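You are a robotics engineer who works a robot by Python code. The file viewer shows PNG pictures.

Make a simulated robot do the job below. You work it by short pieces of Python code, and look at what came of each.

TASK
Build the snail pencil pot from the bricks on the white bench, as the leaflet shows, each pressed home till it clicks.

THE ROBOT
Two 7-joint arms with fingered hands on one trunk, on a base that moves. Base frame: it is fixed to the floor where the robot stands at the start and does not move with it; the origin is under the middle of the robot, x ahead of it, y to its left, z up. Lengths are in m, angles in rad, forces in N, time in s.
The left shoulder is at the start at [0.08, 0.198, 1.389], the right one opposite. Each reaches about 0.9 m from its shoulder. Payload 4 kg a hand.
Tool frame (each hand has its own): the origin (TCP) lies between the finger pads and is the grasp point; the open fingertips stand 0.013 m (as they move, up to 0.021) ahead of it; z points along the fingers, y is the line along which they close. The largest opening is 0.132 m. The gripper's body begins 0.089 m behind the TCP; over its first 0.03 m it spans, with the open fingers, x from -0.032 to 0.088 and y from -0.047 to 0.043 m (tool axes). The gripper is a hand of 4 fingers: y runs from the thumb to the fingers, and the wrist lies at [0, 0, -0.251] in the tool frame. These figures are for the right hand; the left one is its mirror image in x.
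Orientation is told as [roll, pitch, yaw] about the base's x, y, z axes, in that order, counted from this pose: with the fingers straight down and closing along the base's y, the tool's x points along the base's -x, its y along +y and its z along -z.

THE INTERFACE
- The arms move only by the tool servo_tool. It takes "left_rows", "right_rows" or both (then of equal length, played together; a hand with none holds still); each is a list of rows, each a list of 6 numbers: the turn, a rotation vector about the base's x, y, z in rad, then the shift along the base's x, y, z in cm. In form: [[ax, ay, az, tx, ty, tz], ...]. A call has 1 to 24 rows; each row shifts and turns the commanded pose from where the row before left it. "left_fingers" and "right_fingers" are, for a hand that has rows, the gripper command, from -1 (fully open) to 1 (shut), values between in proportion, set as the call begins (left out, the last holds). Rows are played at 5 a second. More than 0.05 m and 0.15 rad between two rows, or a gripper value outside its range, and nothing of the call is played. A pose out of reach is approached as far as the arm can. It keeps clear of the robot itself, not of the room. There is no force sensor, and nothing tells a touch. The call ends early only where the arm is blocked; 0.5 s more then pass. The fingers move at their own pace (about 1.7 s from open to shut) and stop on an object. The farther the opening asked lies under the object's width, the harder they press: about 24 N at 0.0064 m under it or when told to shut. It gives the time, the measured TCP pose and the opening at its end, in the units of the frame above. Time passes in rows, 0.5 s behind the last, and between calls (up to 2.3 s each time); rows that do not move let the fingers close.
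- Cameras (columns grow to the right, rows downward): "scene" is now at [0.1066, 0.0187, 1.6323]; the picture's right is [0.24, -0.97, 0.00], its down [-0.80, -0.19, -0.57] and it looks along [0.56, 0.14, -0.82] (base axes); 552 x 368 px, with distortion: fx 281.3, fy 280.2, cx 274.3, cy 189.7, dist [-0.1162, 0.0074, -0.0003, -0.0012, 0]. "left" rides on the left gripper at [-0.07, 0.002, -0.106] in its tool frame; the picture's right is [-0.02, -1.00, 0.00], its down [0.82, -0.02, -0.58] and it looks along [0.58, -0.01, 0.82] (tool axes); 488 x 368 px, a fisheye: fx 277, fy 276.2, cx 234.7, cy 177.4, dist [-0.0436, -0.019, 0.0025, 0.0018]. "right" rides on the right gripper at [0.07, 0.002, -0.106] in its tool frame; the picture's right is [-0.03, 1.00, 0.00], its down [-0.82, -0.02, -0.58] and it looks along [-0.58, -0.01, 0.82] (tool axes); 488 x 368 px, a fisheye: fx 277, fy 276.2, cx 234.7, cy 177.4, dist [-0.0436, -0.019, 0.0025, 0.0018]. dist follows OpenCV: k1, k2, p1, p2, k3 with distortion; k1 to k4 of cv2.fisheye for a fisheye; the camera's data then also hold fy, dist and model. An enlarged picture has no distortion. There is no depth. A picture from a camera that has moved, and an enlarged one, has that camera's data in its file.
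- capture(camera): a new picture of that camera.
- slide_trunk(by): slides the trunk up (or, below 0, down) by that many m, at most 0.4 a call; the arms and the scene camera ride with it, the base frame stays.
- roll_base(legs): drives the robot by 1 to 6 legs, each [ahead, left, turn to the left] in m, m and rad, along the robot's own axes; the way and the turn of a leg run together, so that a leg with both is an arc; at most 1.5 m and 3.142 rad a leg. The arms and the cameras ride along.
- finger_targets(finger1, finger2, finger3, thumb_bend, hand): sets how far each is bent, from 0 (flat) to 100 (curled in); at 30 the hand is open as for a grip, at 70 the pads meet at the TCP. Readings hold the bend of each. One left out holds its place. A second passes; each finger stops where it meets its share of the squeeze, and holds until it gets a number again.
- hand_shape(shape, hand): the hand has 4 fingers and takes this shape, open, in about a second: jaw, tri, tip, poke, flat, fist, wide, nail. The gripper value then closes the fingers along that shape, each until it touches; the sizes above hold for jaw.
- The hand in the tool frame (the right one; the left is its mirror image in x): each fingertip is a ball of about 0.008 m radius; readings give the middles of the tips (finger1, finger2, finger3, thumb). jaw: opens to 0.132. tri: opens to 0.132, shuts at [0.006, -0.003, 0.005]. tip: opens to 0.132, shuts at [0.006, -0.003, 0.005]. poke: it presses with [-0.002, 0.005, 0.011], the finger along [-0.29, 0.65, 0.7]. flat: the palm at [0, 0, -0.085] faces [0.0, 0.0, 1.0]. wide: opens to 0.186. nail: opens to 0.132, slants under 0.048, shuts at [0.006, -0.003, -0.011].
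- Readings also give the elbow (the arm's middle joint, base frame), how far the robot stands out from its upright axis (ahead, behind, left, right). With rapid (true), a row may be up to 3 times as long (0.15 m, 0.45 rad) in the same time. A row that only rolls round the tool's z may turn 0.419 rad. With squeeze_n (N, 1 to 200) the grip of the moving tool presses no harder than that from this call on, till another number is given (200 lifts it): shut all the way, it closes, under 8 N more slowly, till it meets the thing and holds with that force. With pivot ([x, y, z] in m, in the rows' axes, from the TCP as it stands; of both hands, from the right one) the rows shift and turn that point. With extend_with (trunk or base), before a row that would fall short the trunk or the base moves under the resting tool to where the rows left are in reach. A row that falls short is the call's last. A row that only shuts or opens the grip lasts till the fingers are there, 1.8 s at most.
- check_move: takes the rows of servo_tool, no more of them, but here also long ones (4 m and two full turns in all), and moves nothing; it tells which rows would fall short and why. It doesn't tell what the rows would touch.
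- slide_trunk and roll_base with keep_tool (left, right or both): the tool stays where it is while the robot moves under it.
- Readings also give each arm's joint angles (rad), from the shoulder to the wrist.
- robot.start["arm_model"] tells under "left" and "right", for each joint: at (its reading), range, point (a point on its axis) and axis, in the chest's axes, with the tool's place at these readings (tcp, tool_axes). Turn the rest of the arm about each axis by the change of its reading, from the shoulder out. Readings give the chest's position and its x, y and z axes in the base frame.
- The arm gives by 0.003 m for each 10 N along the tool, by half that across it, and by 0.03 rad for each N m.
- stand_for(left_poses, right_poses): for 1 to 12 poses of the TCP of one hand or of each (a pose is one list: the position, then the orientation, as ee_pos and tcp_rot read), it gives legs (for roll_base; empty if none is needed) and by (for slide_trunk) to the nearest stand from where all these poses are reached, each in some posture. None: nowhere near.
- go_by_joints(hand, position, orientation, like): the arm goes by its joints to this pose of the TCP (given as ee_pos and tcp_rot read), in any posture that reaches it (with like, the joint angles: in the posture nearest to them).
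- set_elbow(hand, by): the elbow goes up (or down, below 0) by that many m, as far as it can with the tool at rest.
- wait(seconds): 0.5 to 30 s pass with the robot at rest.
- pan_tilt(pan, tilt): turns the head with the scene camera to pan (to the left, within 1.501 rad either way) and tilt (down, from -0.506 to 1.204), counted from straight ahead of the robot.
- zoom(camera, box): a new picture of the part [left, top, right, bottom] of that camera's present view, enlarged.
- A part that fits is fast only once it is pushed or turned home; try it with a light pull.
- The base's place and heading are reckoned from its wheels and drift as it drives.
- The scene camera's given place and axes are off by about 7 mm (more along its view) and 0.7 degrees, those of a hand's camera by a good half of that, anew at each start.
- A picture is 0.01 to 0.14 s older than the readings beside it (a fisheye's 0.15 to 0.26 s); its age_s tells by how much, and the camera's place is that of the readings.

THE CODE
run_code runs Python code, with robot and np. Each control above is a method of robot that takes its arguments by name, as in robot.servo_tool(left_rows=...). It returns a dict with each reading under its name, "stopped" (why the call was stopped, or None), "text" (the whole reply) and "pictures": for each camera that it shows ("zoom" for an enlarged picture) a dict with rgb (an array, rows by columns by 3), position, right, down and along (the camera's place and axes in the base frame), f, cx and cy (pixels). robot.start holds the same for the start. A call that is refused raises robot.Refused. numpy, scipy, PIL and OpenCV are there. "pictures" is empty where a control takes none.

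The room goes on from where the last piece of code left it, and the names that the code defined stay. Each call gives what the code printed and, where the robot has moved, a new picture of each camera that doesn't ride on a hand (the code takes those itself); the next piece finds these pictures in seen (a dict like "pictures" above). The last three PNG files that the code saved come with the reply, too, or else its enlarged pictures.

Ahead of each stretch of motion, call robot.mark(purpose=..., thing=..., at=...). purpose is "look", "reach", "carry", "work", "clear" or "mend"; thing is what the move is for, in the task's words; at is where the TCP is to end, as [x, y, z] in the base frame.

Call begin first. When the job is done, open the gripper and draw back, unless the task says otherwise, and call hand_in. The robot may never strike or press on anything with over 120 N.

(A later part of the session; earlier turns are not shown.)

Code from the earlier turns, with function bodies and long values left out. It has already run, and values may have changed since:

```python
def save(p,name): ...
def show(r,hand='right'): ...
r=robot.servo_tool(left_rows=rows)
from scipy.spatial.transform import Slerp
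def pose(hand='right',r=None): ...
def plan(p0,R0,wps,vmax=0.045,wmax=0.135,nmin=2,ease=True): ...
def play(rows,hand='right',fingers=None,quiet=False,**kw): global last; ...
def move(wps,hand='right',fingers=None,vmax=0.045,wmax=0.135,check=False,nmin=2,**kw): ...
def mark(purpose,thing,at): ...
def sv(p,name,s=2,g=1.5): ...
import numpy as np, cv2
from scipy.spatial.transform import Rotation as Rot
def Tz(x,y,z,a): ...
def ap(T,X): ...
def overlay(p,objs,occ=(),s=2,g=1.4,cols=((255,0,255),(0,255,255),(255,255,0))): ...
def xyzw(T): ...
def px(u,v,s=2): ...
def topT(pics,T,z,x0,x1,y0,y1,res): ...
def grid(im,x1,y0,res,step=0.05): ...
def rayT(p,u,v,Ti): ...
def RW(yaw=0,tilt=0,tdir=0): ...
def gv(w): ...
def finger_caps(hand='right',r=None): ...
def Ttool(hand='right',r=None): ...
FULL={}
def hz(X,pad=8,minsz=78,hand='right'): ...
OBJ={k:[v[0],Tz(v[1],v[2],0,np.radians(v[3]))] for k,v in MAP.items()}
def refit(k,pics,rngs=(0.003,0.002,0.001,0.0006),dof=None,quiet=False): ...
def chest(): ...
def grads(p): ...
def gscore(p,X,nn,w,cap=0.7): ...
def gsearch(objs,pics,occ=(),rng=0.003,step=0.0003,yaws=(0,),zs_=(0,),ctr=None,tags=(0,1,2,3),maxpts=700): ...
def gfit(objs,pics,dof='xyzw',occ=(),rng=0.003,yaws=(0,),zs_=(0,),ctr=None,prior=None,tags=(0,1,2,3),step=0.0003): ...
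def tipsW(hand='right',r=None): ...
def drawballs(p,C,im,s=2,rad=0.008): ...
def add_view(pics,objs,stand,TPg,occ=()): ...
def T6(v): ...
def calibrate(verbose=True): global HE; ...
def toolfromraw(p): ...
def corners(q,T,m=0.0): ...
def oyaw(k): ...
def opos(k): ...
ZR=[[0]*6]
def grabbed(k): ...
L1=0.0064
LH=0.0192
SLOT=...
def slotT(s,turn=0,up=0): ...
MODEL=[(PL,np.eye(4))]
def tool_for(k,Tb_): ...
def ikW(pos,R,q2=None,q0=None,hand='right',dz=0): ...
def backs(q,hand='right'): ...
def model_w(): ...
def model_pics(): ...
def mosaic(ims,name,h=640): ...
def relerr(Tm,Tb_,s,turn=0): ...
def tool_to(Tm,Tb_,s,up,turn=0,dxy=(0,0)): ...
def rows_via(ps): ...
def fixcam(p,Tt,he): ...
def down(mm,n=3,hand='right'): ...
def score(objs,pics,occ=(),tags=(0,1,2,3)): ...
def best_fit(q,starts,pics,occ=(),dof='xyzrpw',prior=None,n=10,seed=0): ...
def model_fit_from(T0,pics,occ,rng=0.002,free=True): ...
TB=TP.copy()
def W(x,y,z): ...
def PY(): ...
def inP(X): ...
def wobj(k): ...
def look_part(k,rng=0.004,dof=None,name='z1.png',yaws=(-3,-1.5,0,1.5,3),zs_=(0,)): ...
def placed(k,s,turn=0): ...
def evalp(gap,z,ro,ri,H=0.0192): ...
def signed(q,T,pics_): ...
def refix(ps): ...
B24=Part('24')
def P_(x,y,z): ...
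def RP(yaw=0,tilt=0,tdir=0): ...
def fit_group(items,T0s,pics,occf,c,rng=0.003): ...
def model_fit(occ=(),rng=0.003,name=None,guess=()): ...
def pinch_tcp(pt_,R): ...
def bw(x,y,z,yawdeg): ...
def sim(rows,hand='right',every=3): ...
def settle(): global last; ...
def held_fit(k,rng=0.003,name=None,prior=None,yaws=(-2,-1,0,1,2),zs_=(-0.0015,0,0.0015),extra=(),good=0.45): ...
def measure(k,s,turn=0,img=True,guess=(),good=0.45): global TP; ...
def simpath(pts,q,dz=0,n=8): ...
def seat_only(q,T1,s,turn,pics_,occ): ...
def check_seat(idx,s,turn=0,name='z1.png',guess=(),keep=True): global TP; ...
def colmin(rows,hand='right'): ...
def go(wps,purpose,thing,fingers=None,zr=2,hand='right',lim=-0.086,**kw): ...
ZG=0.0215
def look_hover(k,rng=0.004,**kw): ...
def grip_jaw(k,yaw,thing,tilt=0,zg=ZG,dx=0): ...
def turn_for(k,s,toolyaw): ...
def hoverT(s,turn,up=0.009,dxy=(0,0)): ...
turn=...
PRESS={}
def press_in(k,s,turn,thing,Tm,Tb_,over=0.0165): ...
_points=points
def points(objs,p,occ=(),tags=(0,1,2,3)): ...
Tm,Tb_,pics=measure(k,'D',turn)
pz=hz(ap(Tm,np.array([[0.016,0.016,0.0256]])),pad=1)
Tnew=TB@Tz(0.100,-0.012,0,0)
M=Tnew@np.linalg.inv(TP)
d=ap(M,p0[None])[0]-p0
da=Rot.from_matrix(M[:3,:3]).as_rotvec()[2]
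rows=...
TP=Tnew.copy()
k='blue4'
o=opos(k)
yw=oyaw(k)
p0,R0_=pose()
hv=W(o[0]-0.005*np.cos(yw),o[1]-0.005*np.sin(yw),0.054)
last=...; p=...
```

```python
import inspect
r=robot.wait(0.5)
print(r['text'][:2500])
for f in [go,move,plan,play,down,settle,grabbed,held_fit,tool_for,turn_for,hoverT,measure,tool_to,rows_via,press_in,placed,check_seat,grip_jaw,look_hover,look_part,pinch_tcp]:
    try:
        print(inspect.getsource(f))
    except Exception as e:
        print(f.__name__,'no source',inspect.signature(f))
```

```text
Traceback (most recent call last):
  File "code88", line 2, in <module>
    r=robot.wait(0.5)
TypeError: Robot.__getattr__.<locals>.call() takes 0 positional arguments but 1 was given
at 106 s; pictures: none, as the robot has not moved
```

```python
import inspect
r=robot.wait(seconds=0.5)
print(r['text'][:2500])
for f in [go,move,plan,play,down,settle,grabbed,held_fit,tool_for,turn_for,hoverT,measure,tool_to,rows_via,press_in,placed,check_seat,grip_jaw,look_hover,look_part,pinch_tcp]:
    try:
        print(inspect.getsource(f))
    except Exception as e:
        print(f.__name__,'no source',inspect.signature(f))
import os
print(os.listdir('.'))
```

```text
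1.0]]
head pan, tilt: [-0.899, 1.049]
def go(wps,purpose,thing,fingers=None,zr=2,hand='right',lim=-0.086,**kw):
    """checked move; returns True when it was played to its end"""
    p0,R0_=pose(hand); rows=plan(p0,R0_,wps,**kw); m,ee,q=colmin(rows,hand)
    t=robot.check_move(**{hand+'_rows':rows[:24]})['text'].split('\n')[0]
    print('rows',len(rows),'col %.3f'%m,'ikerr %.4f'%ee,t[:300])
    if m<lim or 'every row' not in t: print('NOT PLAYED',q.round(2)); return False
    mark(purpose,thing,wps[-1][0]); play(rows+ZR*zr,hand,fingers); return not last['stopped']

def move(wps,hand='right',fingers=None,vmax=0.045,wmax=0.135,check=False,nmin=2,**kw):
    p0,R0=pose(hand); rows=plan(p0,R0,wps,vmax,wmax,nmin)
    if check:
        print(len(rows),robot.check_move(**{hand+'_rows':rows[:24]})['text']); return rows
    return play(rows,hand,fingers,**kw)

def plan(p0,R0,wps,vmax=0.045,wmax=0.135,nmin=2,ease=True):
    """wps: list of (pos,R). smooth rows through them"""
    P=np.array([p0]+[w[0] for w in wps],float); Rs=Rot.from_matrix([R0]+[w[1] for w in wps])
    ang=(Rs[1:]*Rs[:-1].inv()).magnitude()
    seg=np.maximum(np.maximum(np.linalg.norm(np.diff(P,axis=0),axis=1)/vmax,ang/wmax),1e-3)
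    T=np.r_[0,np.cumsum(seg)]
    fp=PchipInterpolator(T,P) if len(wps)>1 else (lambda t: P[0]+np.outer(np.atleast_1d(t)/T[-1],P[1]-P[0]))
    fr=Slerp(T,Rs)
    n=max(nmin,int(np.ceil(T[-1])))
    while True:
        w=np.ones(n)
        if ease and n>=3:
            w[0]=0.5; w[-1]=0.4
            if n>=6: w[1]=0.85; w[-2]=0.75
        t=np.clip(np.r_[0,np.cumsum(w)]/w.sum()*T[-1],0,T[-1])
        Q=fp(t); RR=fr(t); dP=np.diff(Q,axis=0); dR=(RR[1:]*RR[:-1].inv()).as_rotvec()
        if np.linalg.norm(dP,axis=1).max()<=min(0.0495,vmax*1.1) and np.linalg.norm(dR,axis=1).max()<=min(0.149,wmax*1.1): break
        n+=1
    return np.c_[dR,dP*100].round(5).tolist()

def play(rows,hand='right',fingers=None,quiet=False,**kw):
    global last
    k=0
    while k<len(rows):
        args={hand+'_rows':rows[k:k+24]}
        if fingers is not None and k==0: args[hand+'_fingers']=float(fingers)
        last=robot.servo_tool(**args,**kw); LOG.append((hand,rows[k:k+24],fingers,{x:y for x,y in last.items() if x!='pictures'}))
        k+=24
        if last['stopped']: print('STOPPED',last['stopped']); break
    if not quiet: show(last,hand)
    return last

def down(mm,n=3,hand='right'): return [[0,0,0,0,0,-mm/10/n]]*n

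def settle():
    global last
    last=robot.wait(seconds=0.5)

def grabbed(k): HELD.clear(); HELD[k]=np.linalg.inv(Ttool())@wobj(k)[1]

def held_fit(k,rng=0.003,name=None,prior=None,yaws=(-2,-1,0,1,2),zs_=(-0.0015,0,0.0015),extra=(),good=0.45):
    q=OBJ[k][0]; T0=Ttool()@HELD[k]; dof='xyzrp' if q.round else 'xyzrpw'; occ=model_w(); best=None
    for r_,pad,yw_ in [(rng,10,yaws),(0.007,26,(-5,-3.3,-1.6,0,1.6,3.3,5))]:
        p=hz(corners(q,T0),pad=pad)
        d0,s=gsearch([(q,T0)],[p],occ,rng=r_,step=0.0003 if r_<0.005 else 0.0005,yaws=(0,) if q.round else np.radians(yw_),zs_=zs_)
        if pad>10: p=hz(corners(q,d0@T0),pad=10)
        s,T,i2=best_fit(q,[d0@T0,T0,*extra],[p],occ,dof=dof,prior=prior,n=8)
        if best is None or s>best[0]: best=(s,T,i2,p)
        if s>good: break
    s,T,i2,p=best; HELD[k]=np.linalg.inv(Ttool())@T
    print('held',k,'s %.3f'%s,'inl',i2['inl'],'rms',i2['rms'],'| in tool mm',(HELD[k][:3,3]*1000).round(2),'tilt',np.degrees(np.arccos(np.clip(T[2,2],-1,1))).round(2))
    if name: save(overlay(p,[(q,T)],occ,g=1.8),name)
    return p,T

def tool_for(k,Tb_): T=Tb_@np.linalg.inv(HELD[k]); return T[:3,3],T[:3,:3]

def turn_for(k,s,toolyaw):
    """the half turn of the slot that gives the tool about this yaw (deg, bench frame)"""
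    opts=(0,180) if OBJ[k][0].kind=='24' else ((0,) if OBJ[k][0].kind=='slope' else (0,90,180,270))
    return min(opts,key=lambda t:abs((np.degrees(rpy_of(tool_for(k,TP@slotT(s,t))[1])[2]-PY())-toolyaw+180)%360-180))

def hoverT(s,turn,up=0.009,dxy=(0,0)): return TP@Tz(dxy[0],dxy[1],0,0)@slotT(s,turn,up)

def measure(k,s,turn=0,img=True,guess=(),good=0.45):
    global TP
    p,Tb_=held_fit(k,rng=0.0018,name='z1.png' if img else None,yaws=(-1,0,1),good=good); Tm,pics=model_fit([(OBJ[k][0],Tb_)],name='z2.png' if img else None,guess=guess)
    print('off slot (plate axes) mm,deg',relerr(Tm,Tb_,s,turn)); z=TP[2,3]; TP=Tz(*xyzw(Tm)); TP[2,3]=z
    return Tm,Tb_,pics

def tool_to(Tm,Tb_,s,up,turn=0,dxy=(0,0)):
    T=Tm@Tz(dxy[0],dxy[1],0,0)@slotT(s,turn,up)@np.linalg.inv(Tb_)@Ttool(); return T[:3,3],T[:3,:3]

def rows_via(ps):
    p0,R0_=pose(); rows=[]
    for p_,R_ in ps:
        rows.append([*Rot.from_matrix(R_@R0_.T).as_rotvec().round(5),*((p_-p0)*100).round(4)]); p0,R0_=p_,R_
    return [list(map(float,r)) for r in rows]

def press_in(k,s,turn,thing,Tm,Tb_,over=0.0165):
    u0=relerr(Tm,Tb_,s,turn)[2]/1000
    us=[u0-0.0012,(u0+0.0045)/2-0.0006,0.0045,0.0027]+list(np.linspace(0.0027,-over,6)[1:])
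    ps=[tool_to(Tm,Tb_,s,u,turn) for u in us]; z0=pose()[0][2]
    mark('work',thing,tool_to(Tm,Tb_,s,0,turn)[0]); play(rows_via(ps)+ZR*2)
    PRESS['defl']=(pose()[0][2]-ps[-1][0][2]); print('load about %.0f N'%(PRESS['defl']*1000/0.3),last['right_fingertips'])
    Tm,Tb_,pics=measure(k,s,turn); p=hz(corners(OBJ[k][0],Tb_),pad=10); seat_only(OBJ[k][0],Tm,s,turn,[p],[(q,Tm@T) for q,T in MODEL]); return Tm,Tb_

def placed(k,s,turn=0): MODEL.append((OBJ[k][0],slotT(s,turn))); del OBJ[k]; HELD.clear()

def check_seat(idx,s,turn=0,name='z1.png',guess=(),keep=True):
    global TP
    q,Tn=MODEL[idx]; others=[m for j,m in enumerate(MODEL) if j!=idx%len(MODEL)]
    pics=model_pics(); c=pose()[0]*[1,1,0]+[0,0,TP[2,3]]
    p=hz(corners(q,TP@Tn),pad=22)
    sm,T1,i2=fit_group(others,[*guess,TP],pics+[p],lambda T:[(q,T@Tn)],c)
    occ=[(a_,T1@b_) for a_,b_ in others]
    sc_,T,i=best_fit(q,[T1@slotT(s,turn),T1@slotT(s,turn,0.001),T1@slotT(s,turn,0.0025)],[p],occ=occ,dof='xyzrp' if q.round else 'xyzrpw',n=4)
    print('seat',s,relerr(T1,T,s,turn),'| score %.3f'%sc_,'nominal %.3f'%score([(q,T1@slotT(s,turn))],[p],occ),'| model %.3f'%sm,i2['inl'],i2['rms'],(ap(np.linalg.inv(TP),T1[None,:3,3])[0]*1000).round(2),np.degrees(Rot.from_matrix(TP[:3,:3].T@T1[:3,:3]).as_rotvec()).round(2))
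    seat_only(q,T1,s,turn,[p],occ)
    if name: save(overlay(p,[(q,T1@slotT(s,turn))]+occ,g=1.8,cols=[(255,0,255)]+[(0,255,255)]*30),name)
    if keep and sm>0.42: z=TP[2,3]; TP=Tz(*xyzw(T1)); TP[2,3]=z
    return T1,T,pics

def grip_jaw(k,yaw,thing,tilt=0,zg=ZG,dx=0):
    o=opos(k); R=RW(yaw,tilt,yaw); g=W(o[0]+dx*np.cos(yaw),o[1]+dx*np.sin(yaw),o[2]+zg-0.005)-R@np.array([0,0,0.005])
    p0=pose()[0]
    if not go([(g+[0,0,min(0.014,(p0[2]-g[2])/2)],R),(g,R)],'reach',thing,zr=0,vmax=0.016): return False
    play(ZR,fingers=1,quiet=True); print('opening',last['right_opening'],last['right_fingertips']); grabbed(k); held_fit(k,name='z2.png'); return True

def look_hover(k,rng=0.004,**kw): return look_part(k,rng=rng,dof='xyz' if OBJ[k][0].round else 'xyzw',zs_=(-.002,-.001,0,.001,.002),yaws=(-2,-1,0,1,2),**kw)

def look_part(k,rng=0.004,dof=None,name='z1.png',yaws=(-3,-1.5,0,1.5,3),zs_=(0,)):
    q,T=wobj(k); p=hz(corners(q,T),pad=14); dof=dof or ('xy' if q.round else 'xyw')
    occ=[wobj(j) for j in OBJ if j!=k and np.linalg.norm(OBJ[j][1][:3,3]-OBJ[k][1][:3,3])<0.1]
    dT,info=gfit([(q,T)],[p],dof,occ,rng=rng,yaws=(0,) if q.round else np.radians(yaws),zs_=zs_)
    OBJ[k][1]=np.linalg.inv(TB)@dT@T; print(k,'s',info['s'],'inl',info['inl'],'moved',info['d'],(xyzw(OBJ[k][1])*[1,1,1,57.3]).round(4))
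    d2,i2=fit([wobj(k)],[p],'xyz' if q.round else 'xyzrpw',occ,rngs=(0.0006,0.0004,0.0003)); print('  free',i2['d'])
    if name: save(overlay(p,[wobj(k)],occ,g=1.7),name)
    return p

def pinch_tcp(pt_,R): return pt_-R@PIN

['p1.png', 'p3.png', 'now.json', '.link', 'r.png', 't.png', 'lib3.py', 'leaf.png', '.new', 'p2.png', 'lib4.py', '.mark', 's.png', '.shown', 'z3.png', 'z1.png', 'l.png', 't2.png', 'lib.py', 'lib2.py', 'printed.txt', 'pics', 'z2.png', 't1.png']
at 106 s; pictures: scene
```

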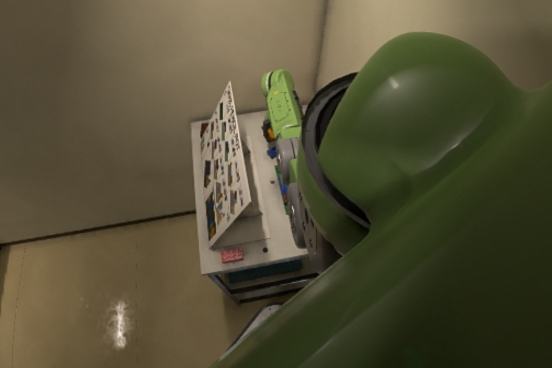

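```python
last=r
print([k for k in r if k!='pictures'])
print(r['right_fingertips'], {k:r[k] for k in r if 'bend' in k or 'opening' in k})
show(r,'right')
print(SLOT)
p=robot.capture(camera='right')['pictures']['right']
from PIL import Image
Image.fromarray(p['rgb']).resize((976,736)).save('r.png')
```

```text
['stopped', 'text', 'time', 'left_ee_pos', 'left_tcp_rot', 'left_opening', 'left_shape', 'left_bend', 'left_fingertips', 'left_joint angles', 'left_elbow', 'right_ee_pos', 'right_tcp_rot', 'right_opening', 'right_shape', 'right_bend', 'right_fingertips', 'right_joint angles', 'right_elbow', 'trunk travel left (down, up)', 'robot x, y, heading', 'stands out', 'chest position', 'chest axes', 'head pan, tilt']
[[0.0177, 0.0886, -0.0036], [-0.0175, 0.0313, 0.0041], [-0.0184, -0.0303, 0.0051], [0.0173, -0.0333, 0.0059]] {'left_opening': 0.1321, 'left_bend': [30.0, 30.0, 30.0, 30.0], 'right_opening': 0.1074, 'right_bend': [16.0, 56.0, 56.0, 55.0]}
t 106.2 pos [0.7876, 0.2507, 0.8527] rot [0.008, 0.001, 3.088] open 0.1074 q [0.754, 0.417, 0.471, 0.606, 2.571, 1.812, -1.03] elbow [0.6378, -0.0125, 1.1633] chest [0.3557, -0.3259, 1.3965] stopped None
{'A': (-0.048, 0.016, 0, 90), 'B': (0, 0.032, 0, 0), 'C': (-0.032, -0.032, 0, 0), 'D': (0.016, -0.016, 0, 90), 'neck': (0.064, 0, 0, 0), 'tail': (-0.08, 0, 0, 0), 'E': (-0.032, 0.032, 1, 0), 'F': (0.016, 0.016, 1, 90), 'G': (0, -0.032, 1, 0), 'H': (-0.048, -0.016, 1, 90), 'A2': (-0.048, 0.016, 2, 90), 'B2': (0, 0.032, 2, 0), 'C2': (-0.032, -0.032, 2, 0), 'D2': (0.016, -0.016, 2, 90), 'throat': (0.08, 0, 1, 0), 'head': (0.08, 0, 2, 90), 's1': (0.088, 0.024, 3, 0), 's2': (0.088, -0.024, 3, 0), 'e1': (0.088, 0.024, 4, 0), 'e2': (0.088, -0.024, 4, 0)}
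at 106 s; pictures: r.png
```

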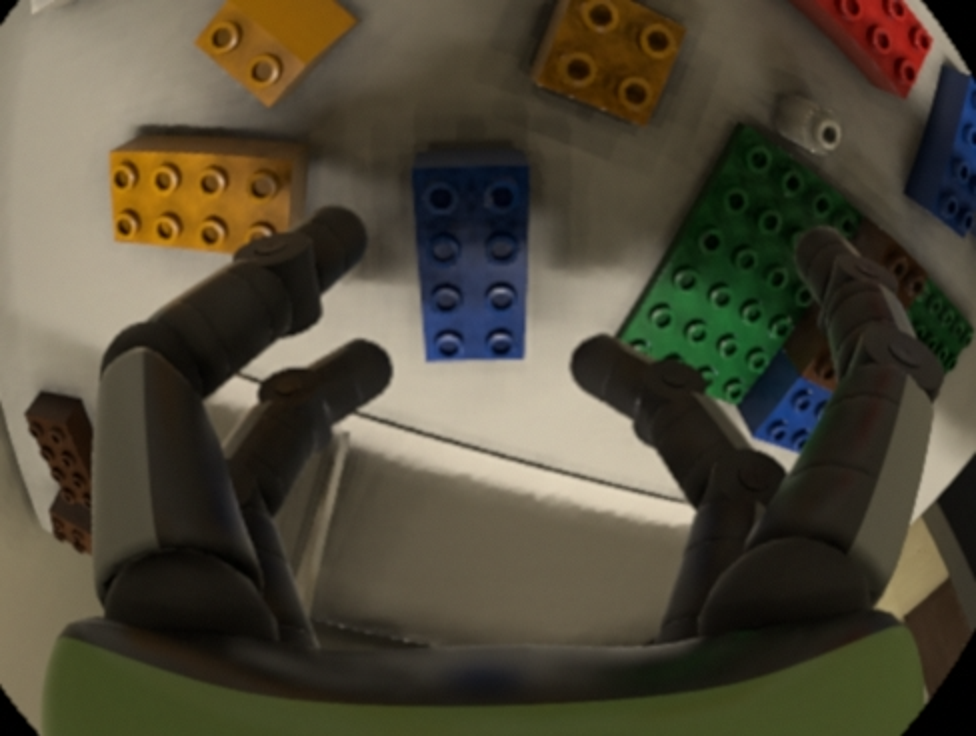

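```python
q=OBJ['blue4'][0]; print({k:(v if np.size(v)<8 else np.shape(v)) for k,v in vars(q).items() if not callable(v) and not isinstance(v,list)})
print({k:(xyzw(v[1])*[1,1,1,57.3]).round(4).tolist() for k,v in OBJ.items()})
print(inP(pose()[0]), L1, LH, ZG)
```

```text
{'kind': '24', 'round': False, 'h': 0.0192, 'a': 0.03175, 'b': 0.01575, 'studs': (8, 3), 'X': (600, 3), 'Tn': (600, 3), 'tag': (600,)}
{'blue4': [0.2549, 0.0141, -0.0001, 113.2702], 'orange1': [0.3405, 0.0205, 0.0, 11.0578], 'slope': [0.3309, -0.0349, 0.0, 64.8108], 'white2': [0.4025, -0.0594, 0.0, 25.999], 'orange2': [0.3806, -0.1264, 0.0, -5.277], 'white1': [0.3, -0.1155, 0.0, 108.2904], 'o22': [0.2442, -0.0598, 0.0, 3.1119], 'dot2': [0.2514, -0.1283, 0.0, -0.0], 'red1': [0.1794, -0.1254, 0.0, -3.7408], 'round1': [0.1756, -0.0749, 0.0, 0.0], 'round2': [0.1337, 0.0567, 0.0, 0.0], 'blue3': [0.0986, -0.116, 0.0, 98.7536], 'blue2': [0.0339, -0.1293, 0.0, 91.5716], 'red2': [-0.102, 0.22, 0.0, 90.0066], 'dot1': [-0.105, 0.122, 0.0, 0.0], 'brown3': [0.412, 0.262, 0.0, -8.0006], 'brown4': [0.4106, 0.1801, 0.0, 104.9141]}
[0.2561 0.0085 0.0536] 0.0064 0.0192 0.0215
at 106 s; pictures: none, as the robot has not moved
```

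```python
def dist_part(q,T,X):
    Y=ap(np.linalg.inv(T),X)
    if q.round: d=np.c_[np.maximum(np.hypot(Y[:,0],Y[:,1])-0.008,0),np.maximum(np.abs(Y[:,2]-q.h/2)-q.h/2,0)]
    else: d=np.maximum(np.abs(Y-[0,0,q.h/2])-[q.a,q.b,q.h/2],0)
    d=np.linalg.norm(d,axis=1)
    for s_ in q.studs:
        e=np.c_[np.maximum(np.hypot(Y[:,0]-s_[0],Y[:,1]-s_[1])-0.0048,0),np.maximum(Y[:,2]-q.h-0.0039,0)]
        d=np.minimum(d,np.linalg.norm(e,axis=1))
    return d
def fcaps(t):
    t=np.array(t,float); sg=np.sign(t[1]); 
    k=np.array([0.018*np.sign(t[0]),sg*0.056,-0.04]) if abs(t[1])<0.05 else np.array([0.018*np.sign(t[0]),sg*0.06,-0.045])
    s=np.linspace(0,1,16); return t+(k-t)*s[:,None],0.008+0.0035*np.minimum(1,s*2.5)
def clearance(p,R,tips,skip=(),model=None):
    out=[]
    things=[(k,*wobj(k)) for k in OBJ if k not in skip]+[('M%d'%i,q,T) for i,(q,T) in enumerate(model or model_w())]
    for n,t in zip(['f1','f2','f3','th'],tips):
        X,rr=fcaps(t); X=p+X@R.T
        ds=[((dist_part(q,T,X)-rr).min(),k) for k,q,T in things]; d,k=min(ds); out.append((n,k,round(d*1000,1)))
    return out
p,R=pose(); tips=np.array(last['right_fingertips']); tips[0]=[0.018,0.098,-0.01]
g=p.copy(); g[2]=W(0,0,ZG)[2]
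print(clearance(g,R,tips,skip=('blue4',)))
print([ (q.kind, (T[:3,3]*1000).round(1).tolist()) for q,T in MODEL])
tp=[[0.018,0.098,-0.01],[-0.018,0.0235,0.005],[-0.018,-0.0235,0.005],[0.018,-0.03,0.005]]
for x in (-0.019,-0.017,-0.016):
    print(x,clearance(P_(x-0.018,-0.032,L1+ZG),RP(0),tp,skip=('blue4',)))
```

```text
[('f1', 'M0', np.float64(14.2)), ('f2', 'M0', np.float64(19.4)), ('f3', 'orange1', np.float64(16.0)), ('th', 'orange1', np.float64(3.7))]
[('plate', [0.0, 0.0, 0.0]), ('24', [0.0, 32.0, 6.4]), ('24', [-48.0, 16.0, 6.4]), ('24', [16.0, -16.0, 6.4])]
-0.019 [('f1', 'M2', np.float64(10.6)), ('f2', 'M2', np.float64(4.5)), ('f3', 'blue3', np.float64(7.6)), ('th', 'blue2', np.float64(11.9))]
-0.017 [('f1', 'M2', np.float64(10.7)), ('f2', 'M0', np.float64(4.8)), ('f3', 'blue3', np.float64(7.1)), ('th', 'blue2', np.float64(11.9))]
-0.016 [('f1', 'M2', np.float64(10.8)), ('f2', 'M0', np.float64(5.0)), ('f3', 'blue3', np.float64(6.9)), ('th', 'blue2', np.float64(11.9))]
at 106 s; pictures: none, as the robot has not moved
```

```python
k='blue4'; o=opos(k); yaw=oyaw(k); R=RW(yaw); dx=-0.005
g=W(o[0]+dx*np.cos(yaw),o[1]+dx*np.sin(yaw),ZG)
p0=pose()[0]; print((g-p0)*1000)
if go([(g+[0,0,0.014],R),(g,R)],'reach','blue brick',zr=0,vmax=0.016):
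    last=robot.finger_targets(finger2=64,finger3=64,thumb_bend=57,hand='right'); print(last['right_fingertips'],last['right_bend'])
    settle(); print(last['right_fingertips'],last['right_bend'])
    grabbed(k); held_fit(k,name='z2.png')
    Image.fromarray(FULL[('right',last['time'])]['rgb']).resize((976,736)).save('r.png')
```

```text
[ -0.5642   1.1983 -32.1324]
rows 3 col 0.043 ikerr 0.0000 every row is in reach
t 107.3 pos [0.7851, 0.2533, 0.8215] rot [-0.003, -0.007, 3.087] open 0.1212 q [0.756, 0.487, 0.349, 0.56, 2.646, 1.672, -0.972] elbow [0.6415, -0.0087, 1.1603] chest [0.3557, -0.326, 1.3965] stopped None
[[0.0182, 0.1029, -0.0133], [-0.0179, 0.0217, 0.007], [-0.018, -0.0209, 0.0067], [0.018, -0.031, 0.006]] [0.0, 62.0, 61.0, 56.0]
[[0.0182, 0.1029, -0.0133], [-0.0179, 0.0209, 0.0054], [-0.0187, -0.0213, 0.006], [0.018, -0.031, 0.006]] [0.0, 62.0, 62.0, 56.0]
held blue4 s 0.519 inl 0.99 rms 0.092 | in tool mm [-4.03  0.27 22.1 ] tilt 0.17
at 109 s; pictures: scene, z2.png, r.png
```

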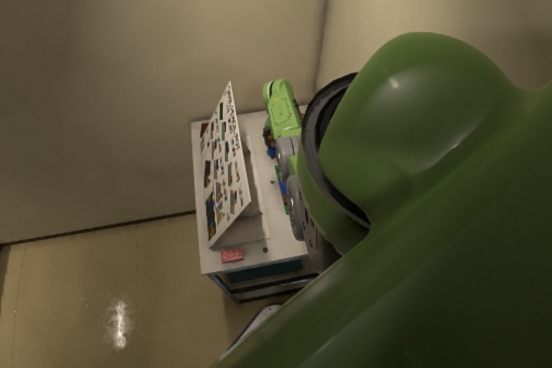

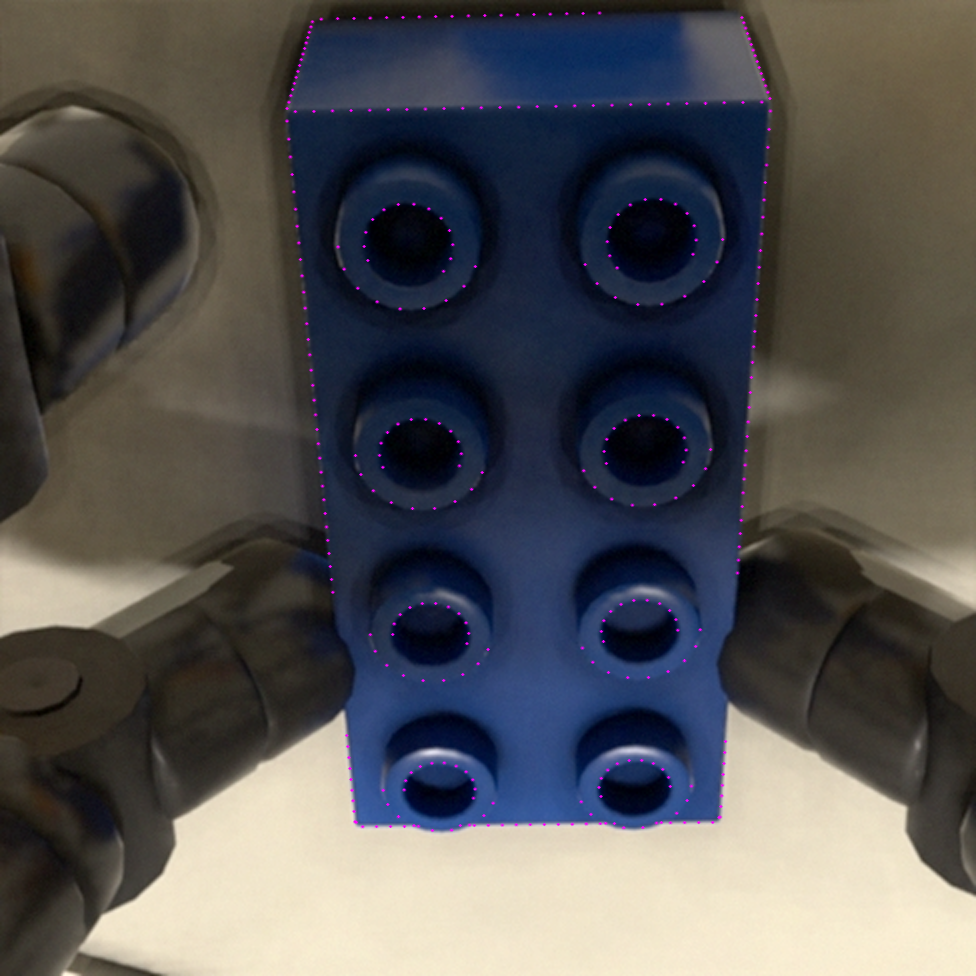

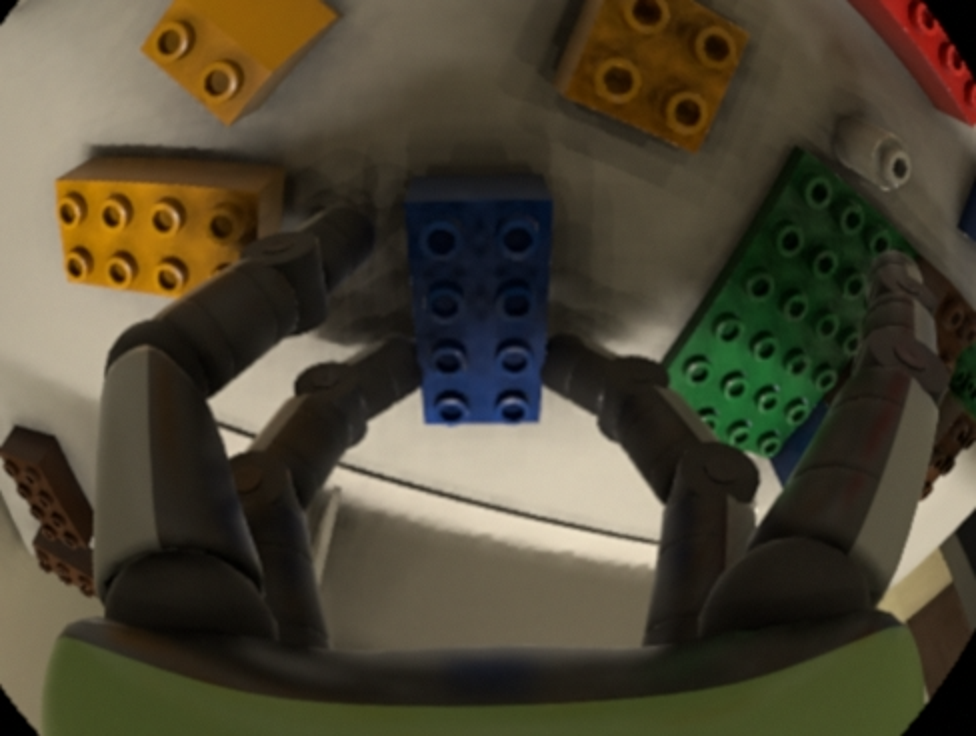

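```python
s='C'; turn=turn_for(k,s,0); print(turn)
p0,R0=pose(); ph,Rh=tool_for(k,hoverT(s,turn,0.010,(-0.003,-0.003))); pu,Ru=tool_for(k,hoverT(s,turn,0.040,(-0.004,-0.004)))
Rs=Slerp([0,1],Rot.from_matrix([R0,Rh]))
wps=[(p0+[0,0,0.022],R0),(p0*0.85+pu*0.15+[0,0,0.04],Rs(0.15).as_matrix()),(p0*0.3+pu*0.7+[0,0,0.02],Rs(0.75).as_matrix()),(pu,Ru),(ph,Rh)]
print([inP(w[0]).round(3) for w in wps])
if go(wps,'carry','blue brick',vmax=0.035):
    Tm,Tb_,pics=measure(k,s,turn)
    Image.fromarray(FULL[('right',last['time'])]['rgb']).resize((976,736)).save('r.png')
```

```text
0
[array([0.257, 0.012, 0.045]), array([0.228, 0.003, 0.07 ]), array([ 0.118, -0.03 ,  0.075]), array([ 0.059, -0.048,  0.068]), array([ 0.06 , -0.047,  0.038])]
rows 17 col -0.046 ikerr 0.0000 every row is in reach
t 112.7 pos [0.7518, 0.0476, 0.8363] rot [-0.004, -0.004, 1.113] open 0.1207 q [0.962, -0.337, 0.627, 1.401, 2.433, 2.082, 0.597] elbow [0.5474, -0.1859, 1.0868] chest [0.3555, -0.3281, 1.3959] stopped None
held blue4 s 0.608 inl 0.99 rms 0.069 | in tool mm [-4.15  0.26 22.33] tilt 0.37
model s 0.518 n 1761 inl 0.94 rms 0.121 moved [-0.11 -0.26  0.43] [-0.06 -0.33  0.03]
off slot (plate axes) mm,deg [-4.39 -4.74  8.45  0.14 -0.03  0.05]
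at 113 s; pictures: scene, z1.png, z2.png, r.png
```

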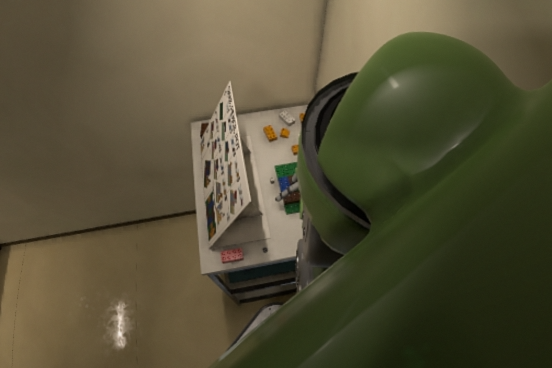

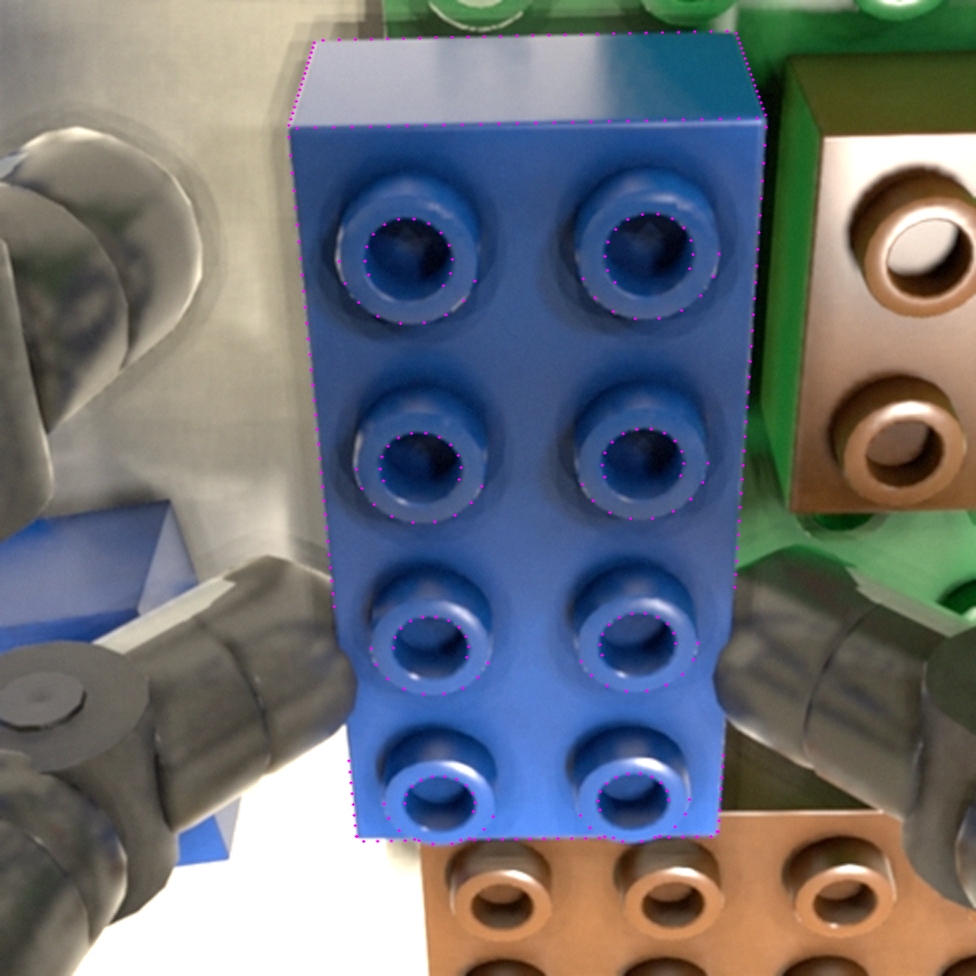

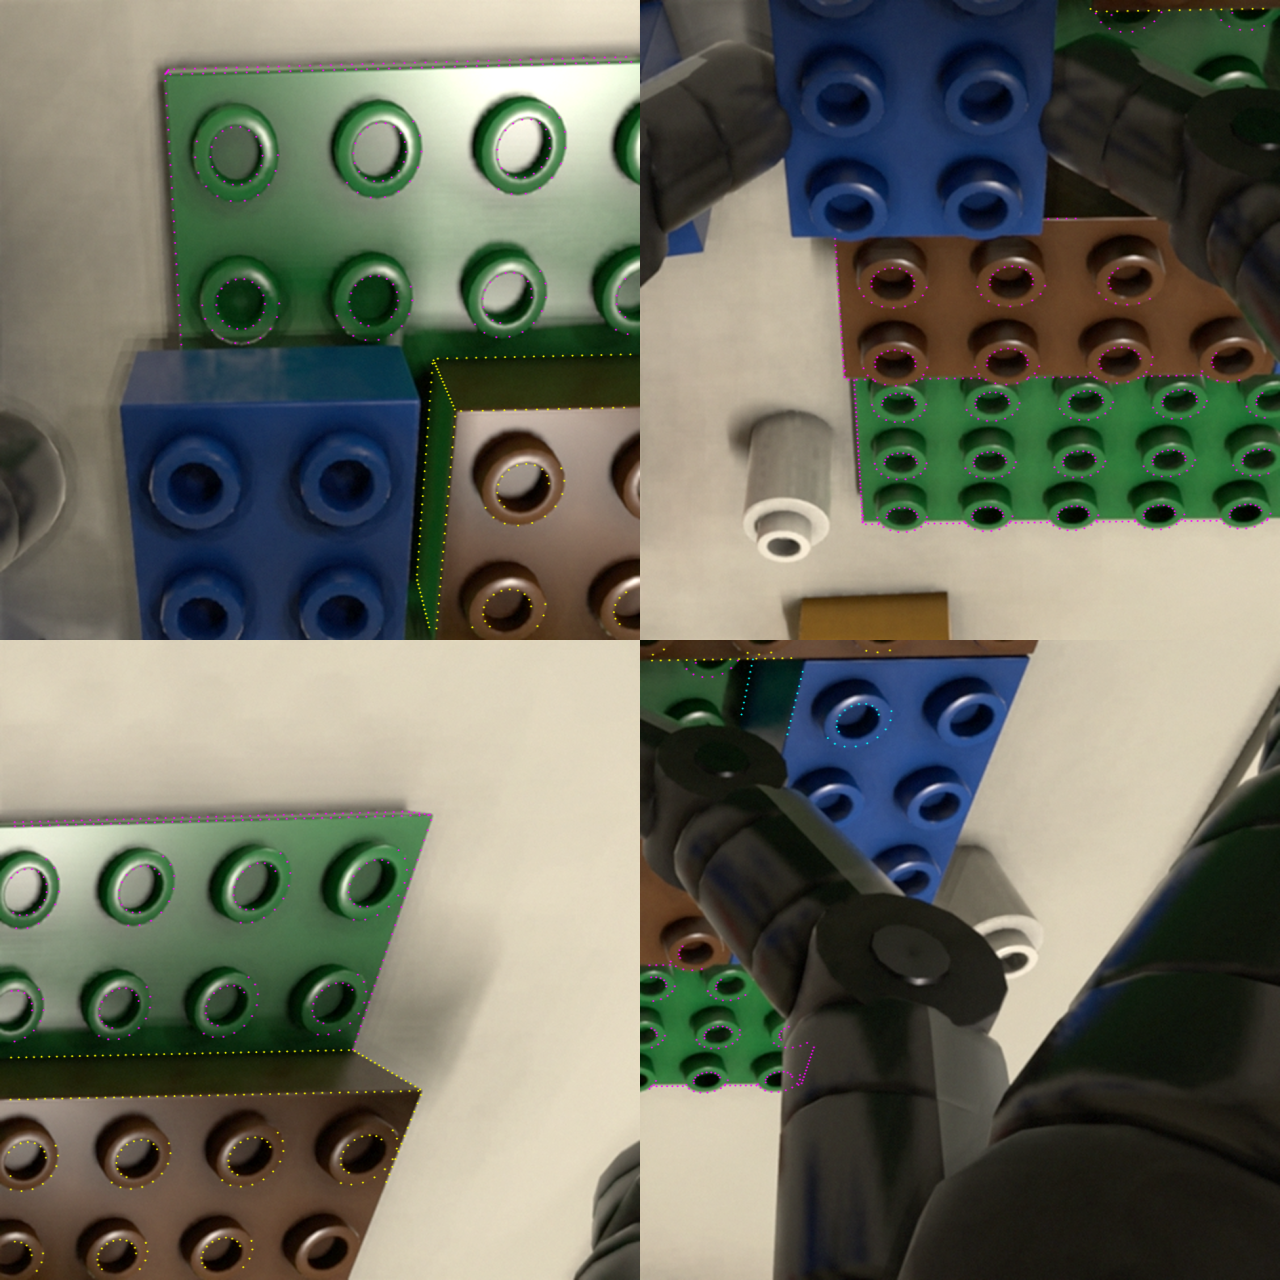

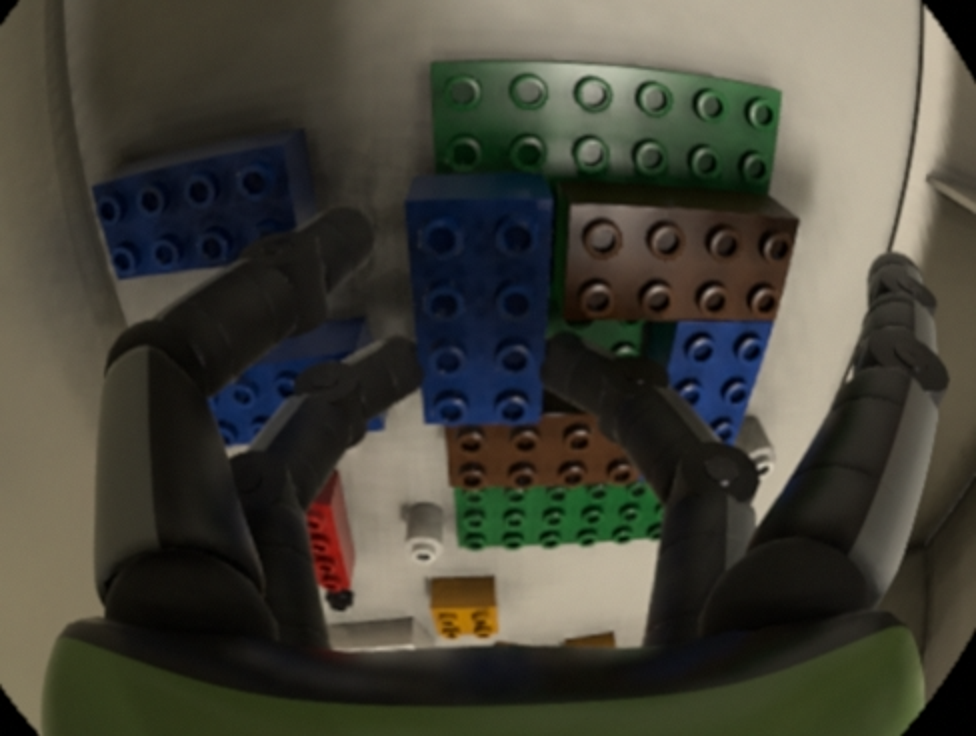

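```python
Tm,Tb_=press_in(k,s,turn,'blue brick',Tm,Tb_,over=0.008)
```

```text
t 115.1 pos [0.7503, 0.0553, 0.8258] rot [-0.005, -0.017, 1.112] open 0.1207 q [0.942, -0.312, 0.59, 1.386, 2.468, 2.021, 0.649] elbow [0.5491, -0.1808, 1.0836] chest [0.3535, -0.3305, 1.3952] stopped None
load about 20 N [[0.0182, 0.1029, -0.0133], [-0.018, 0.0193, 0.0049], [-0.0176, -0.0219, 0.0056], [0.018, -0.031, 0.006]]
held blue4 s 0.606 inl 1.0 rms 0.055 | in tool mm [-3.17 -0.36 17.92] tilt 1.55
model s 0.514 n 1675 inl 0.91 rms 0.126 moved [ 1.14 -0.61 -0.3 ] [ 0.1  -0.18 -0.07]
off slot (plate axes) mm,deg [-0.07  0.    3.12 -0.14  1.73 -0.05]
  on studs: score 0.597 corner gaps mm [(-64, -48, np.float64(4.05)), (-64, -16, np.float64(3.93)), (0, -48, np.float64(2.18)), (0, -16, np.float64(2.05))]
at 115 s; pictures: scene, z1.png, z2.png
```

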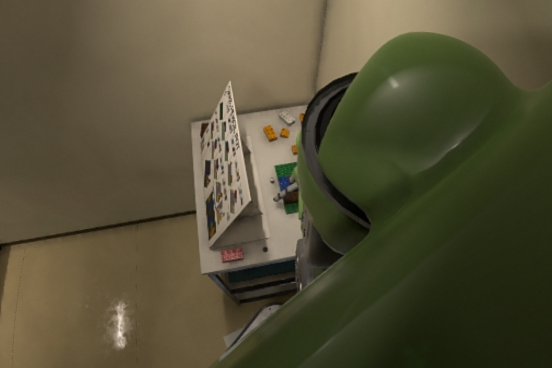

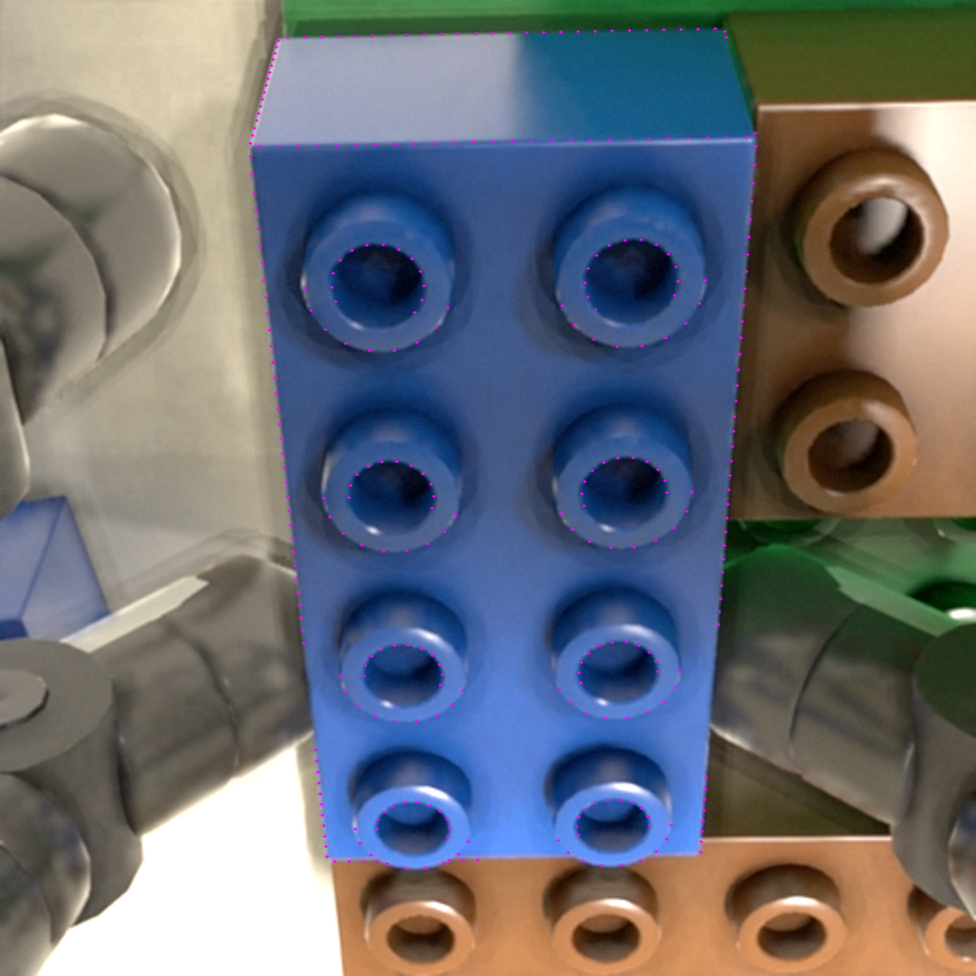

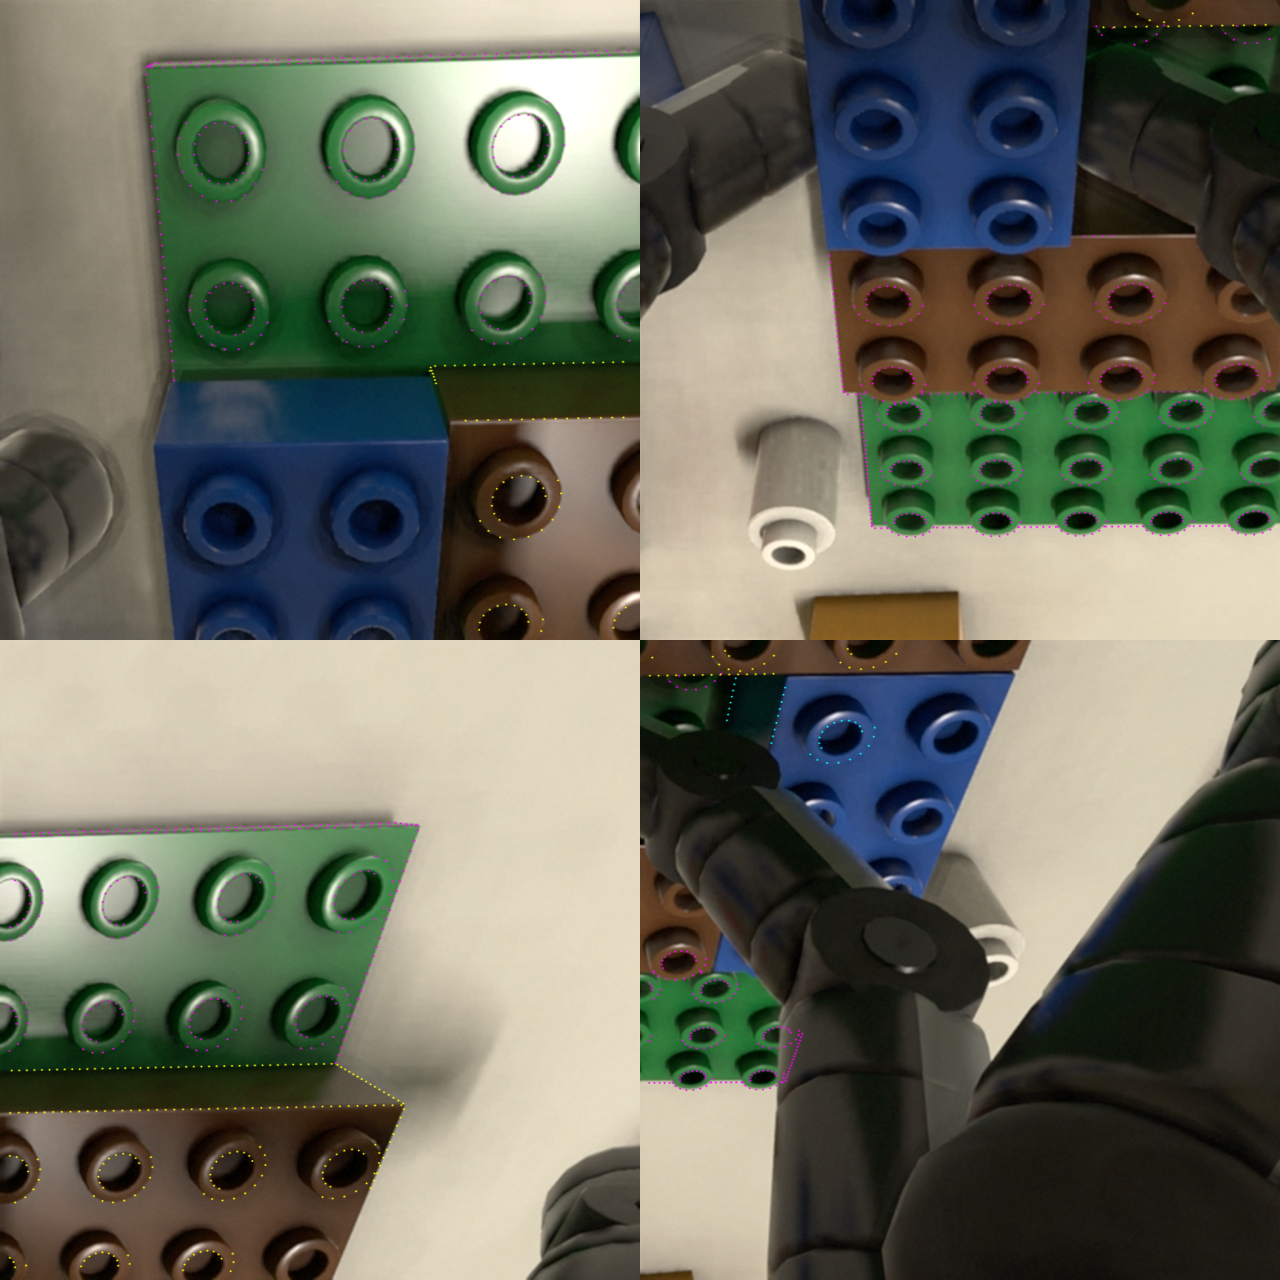

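```python
mark('clear','blue brick',P_(-0.032,-0.032,0.06))
play(down(-(PRESS['defl']*1000+0.5),2),quiet=True)
last=robot.finger_targets(finger2=59,finger3=59,hand='right'); print(last['right_fingertips'],last['right_bend'])
placed(k,s,turn)
p0,R0=pose(); print(inP(p0))
if go([(p0+[0,0,0.018],R0),(P_(-0.033,-0.032,0.060),RP(0))],'clear','blue brick',zr=0,vmax=0.02):
    mark('reach','blue brick',P_(-0.033,-0.032,0.060)); play(ZR,fingers=gv(0.002)); print(last['right_fingertips'],last['right_bend'])
    Image.fromarray(robot.capture(camera='right')['pictures']['right']['rgb']).resize((976,736)).save('r.png')
```

```text
[[0.0182, 0.1029, -0.0133], [-0.018, 0.0278, 0.0061], [-0.018, -0.027, 0.0054], [0.018, -0.031, 0.006]] [0.0, 58.0, 58.0, 56.0]
[ 0.0624 -0.0448  0.0287]
rows 2 col -0.042 ikerr 0.0000 every row is in reach
t 117.6 pos [0.7517, 0.0589, 0.8568] rot [-0.001, 0.003, 1.114] open 0.1205 q [0.939, -0.326, 0.675, 1.398, 2.377, 2.176, 0.564] elbow [0.5554, -0.1754, 1.0893] chest [0.3567, -0.3275, 1.3958] stopped None
t 120.9 pos [0.7519, 0.0589, 0.8566] rot [-0.003, 0.004, 1.114] open 0.001 q [0.939, -0.326, 0.675, 1.396, 2.377, 2.176, 0.564] elbow [0.5554, -0.1754, 1.0893] chest [0.3566, -0.3275, 1.3959] stopped None
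[[0.0179, 0.0298, 0.0049], [-0.0179, 0.006, 0.006], [-0.0181, -0.0074, 0.0059], [0.0179, -0.0037, 0.0049]] [57.0, 70.0, 70.0, 70.0]
at 121 s; pictures: scene, r.png
```

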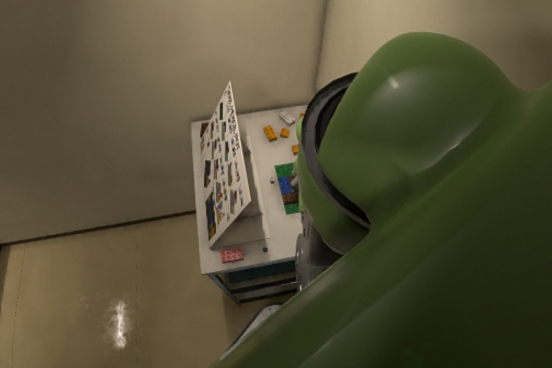

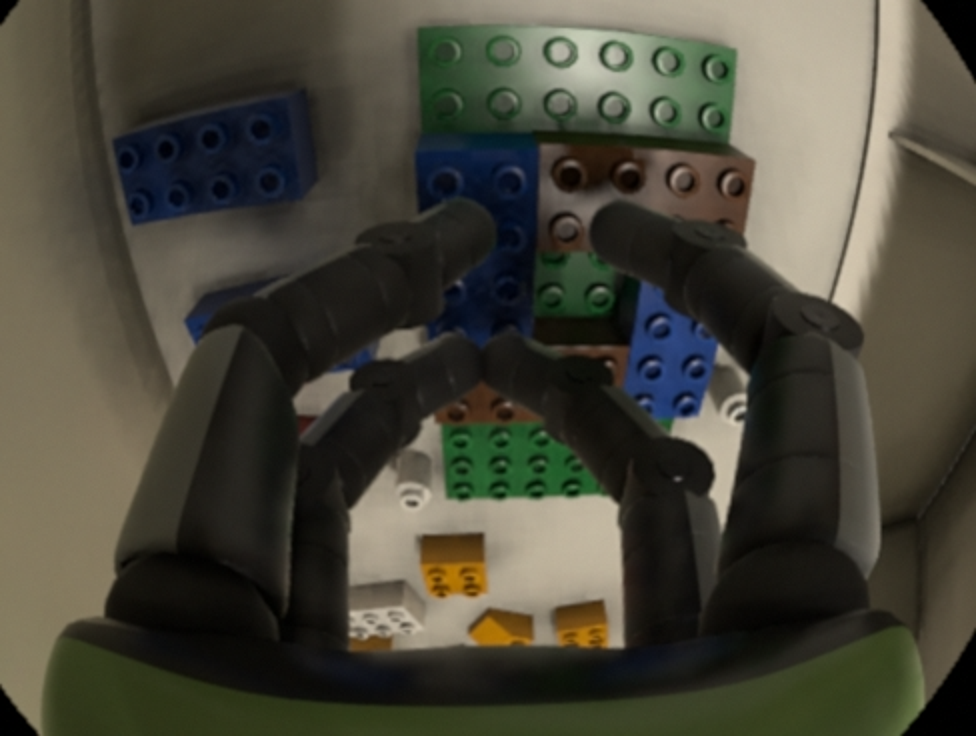

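```python
def ztop(s): return slotT(s)[2,3]+LH+0.0039+0.013
def top_press(s,thing,R,over=0.016,dxy=(0,0),first=()):
    x,y=SLOT[s][:2]; x+=dxy[0]; y+=dxy[1]; z=ztop(s)
    zs_=list(first)+[z+0.007,z+0.004]+list(np.linspace(z+0.004,z-over,6)[1:])
    ps=[(P_(x,y,zz),R) for zz in zs_]
    mark('work',thing,P_(x,y,z)); play(rows_via(ps)+ZR*2)
    PRESS['defl']=(pose()[0][2]-ps[-1][0][2]); print('load about %.0f N'%(PRESS['defl']*1000/0.3),last['right_fingertips'],'tcp over contact mm',round((inP(pose()[0])[2]-z)*1000,1))
top_press('C','blue brick',RP(0),over=0.016,dxy=(-0.0005,0),first=(0.057,0.053))
T1,T,pics=check_seat(-1,'C',turn)
```

```text
t 123.6 pos [0.7497, 0.0592, 0.8412] rot [0.0, -0.031, 1.104] open 0.0 q [0.946, -0.309, 0.609, 1.4, 2.456, 2.059, 0.634] elbow [0.5511, -0.1796, 1.0858] chest [0.3503, -0.3307, 1.3965] stopped None
load about 53 N [[0.0183, 0.0131, 0.0041], [-0.0181, 0.0047, 0.0029], [-0.0186, -0.0058, 0.0033], [0.0187, 0.0002, 0.0023]] tcp over contact mm -0.4
seat C [-0.13 -0.05  1.5  -0.08  1.59  0.07] | score 0.394 nominal 0.221 | model 0.524 0.95 0.132 [-1.41  0.78  0.42] [-0.01  0.   -0.03]
  on studs: score 0.394 corner gaps mm [(-64, -48, np.float64(1.97)), (-64, -16, np.float64(2.08)), (0, -48, np.float64(0.2)), (0, -16, np.float64(0.3))]
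at 124 s; pictures: scene, z1.png
```

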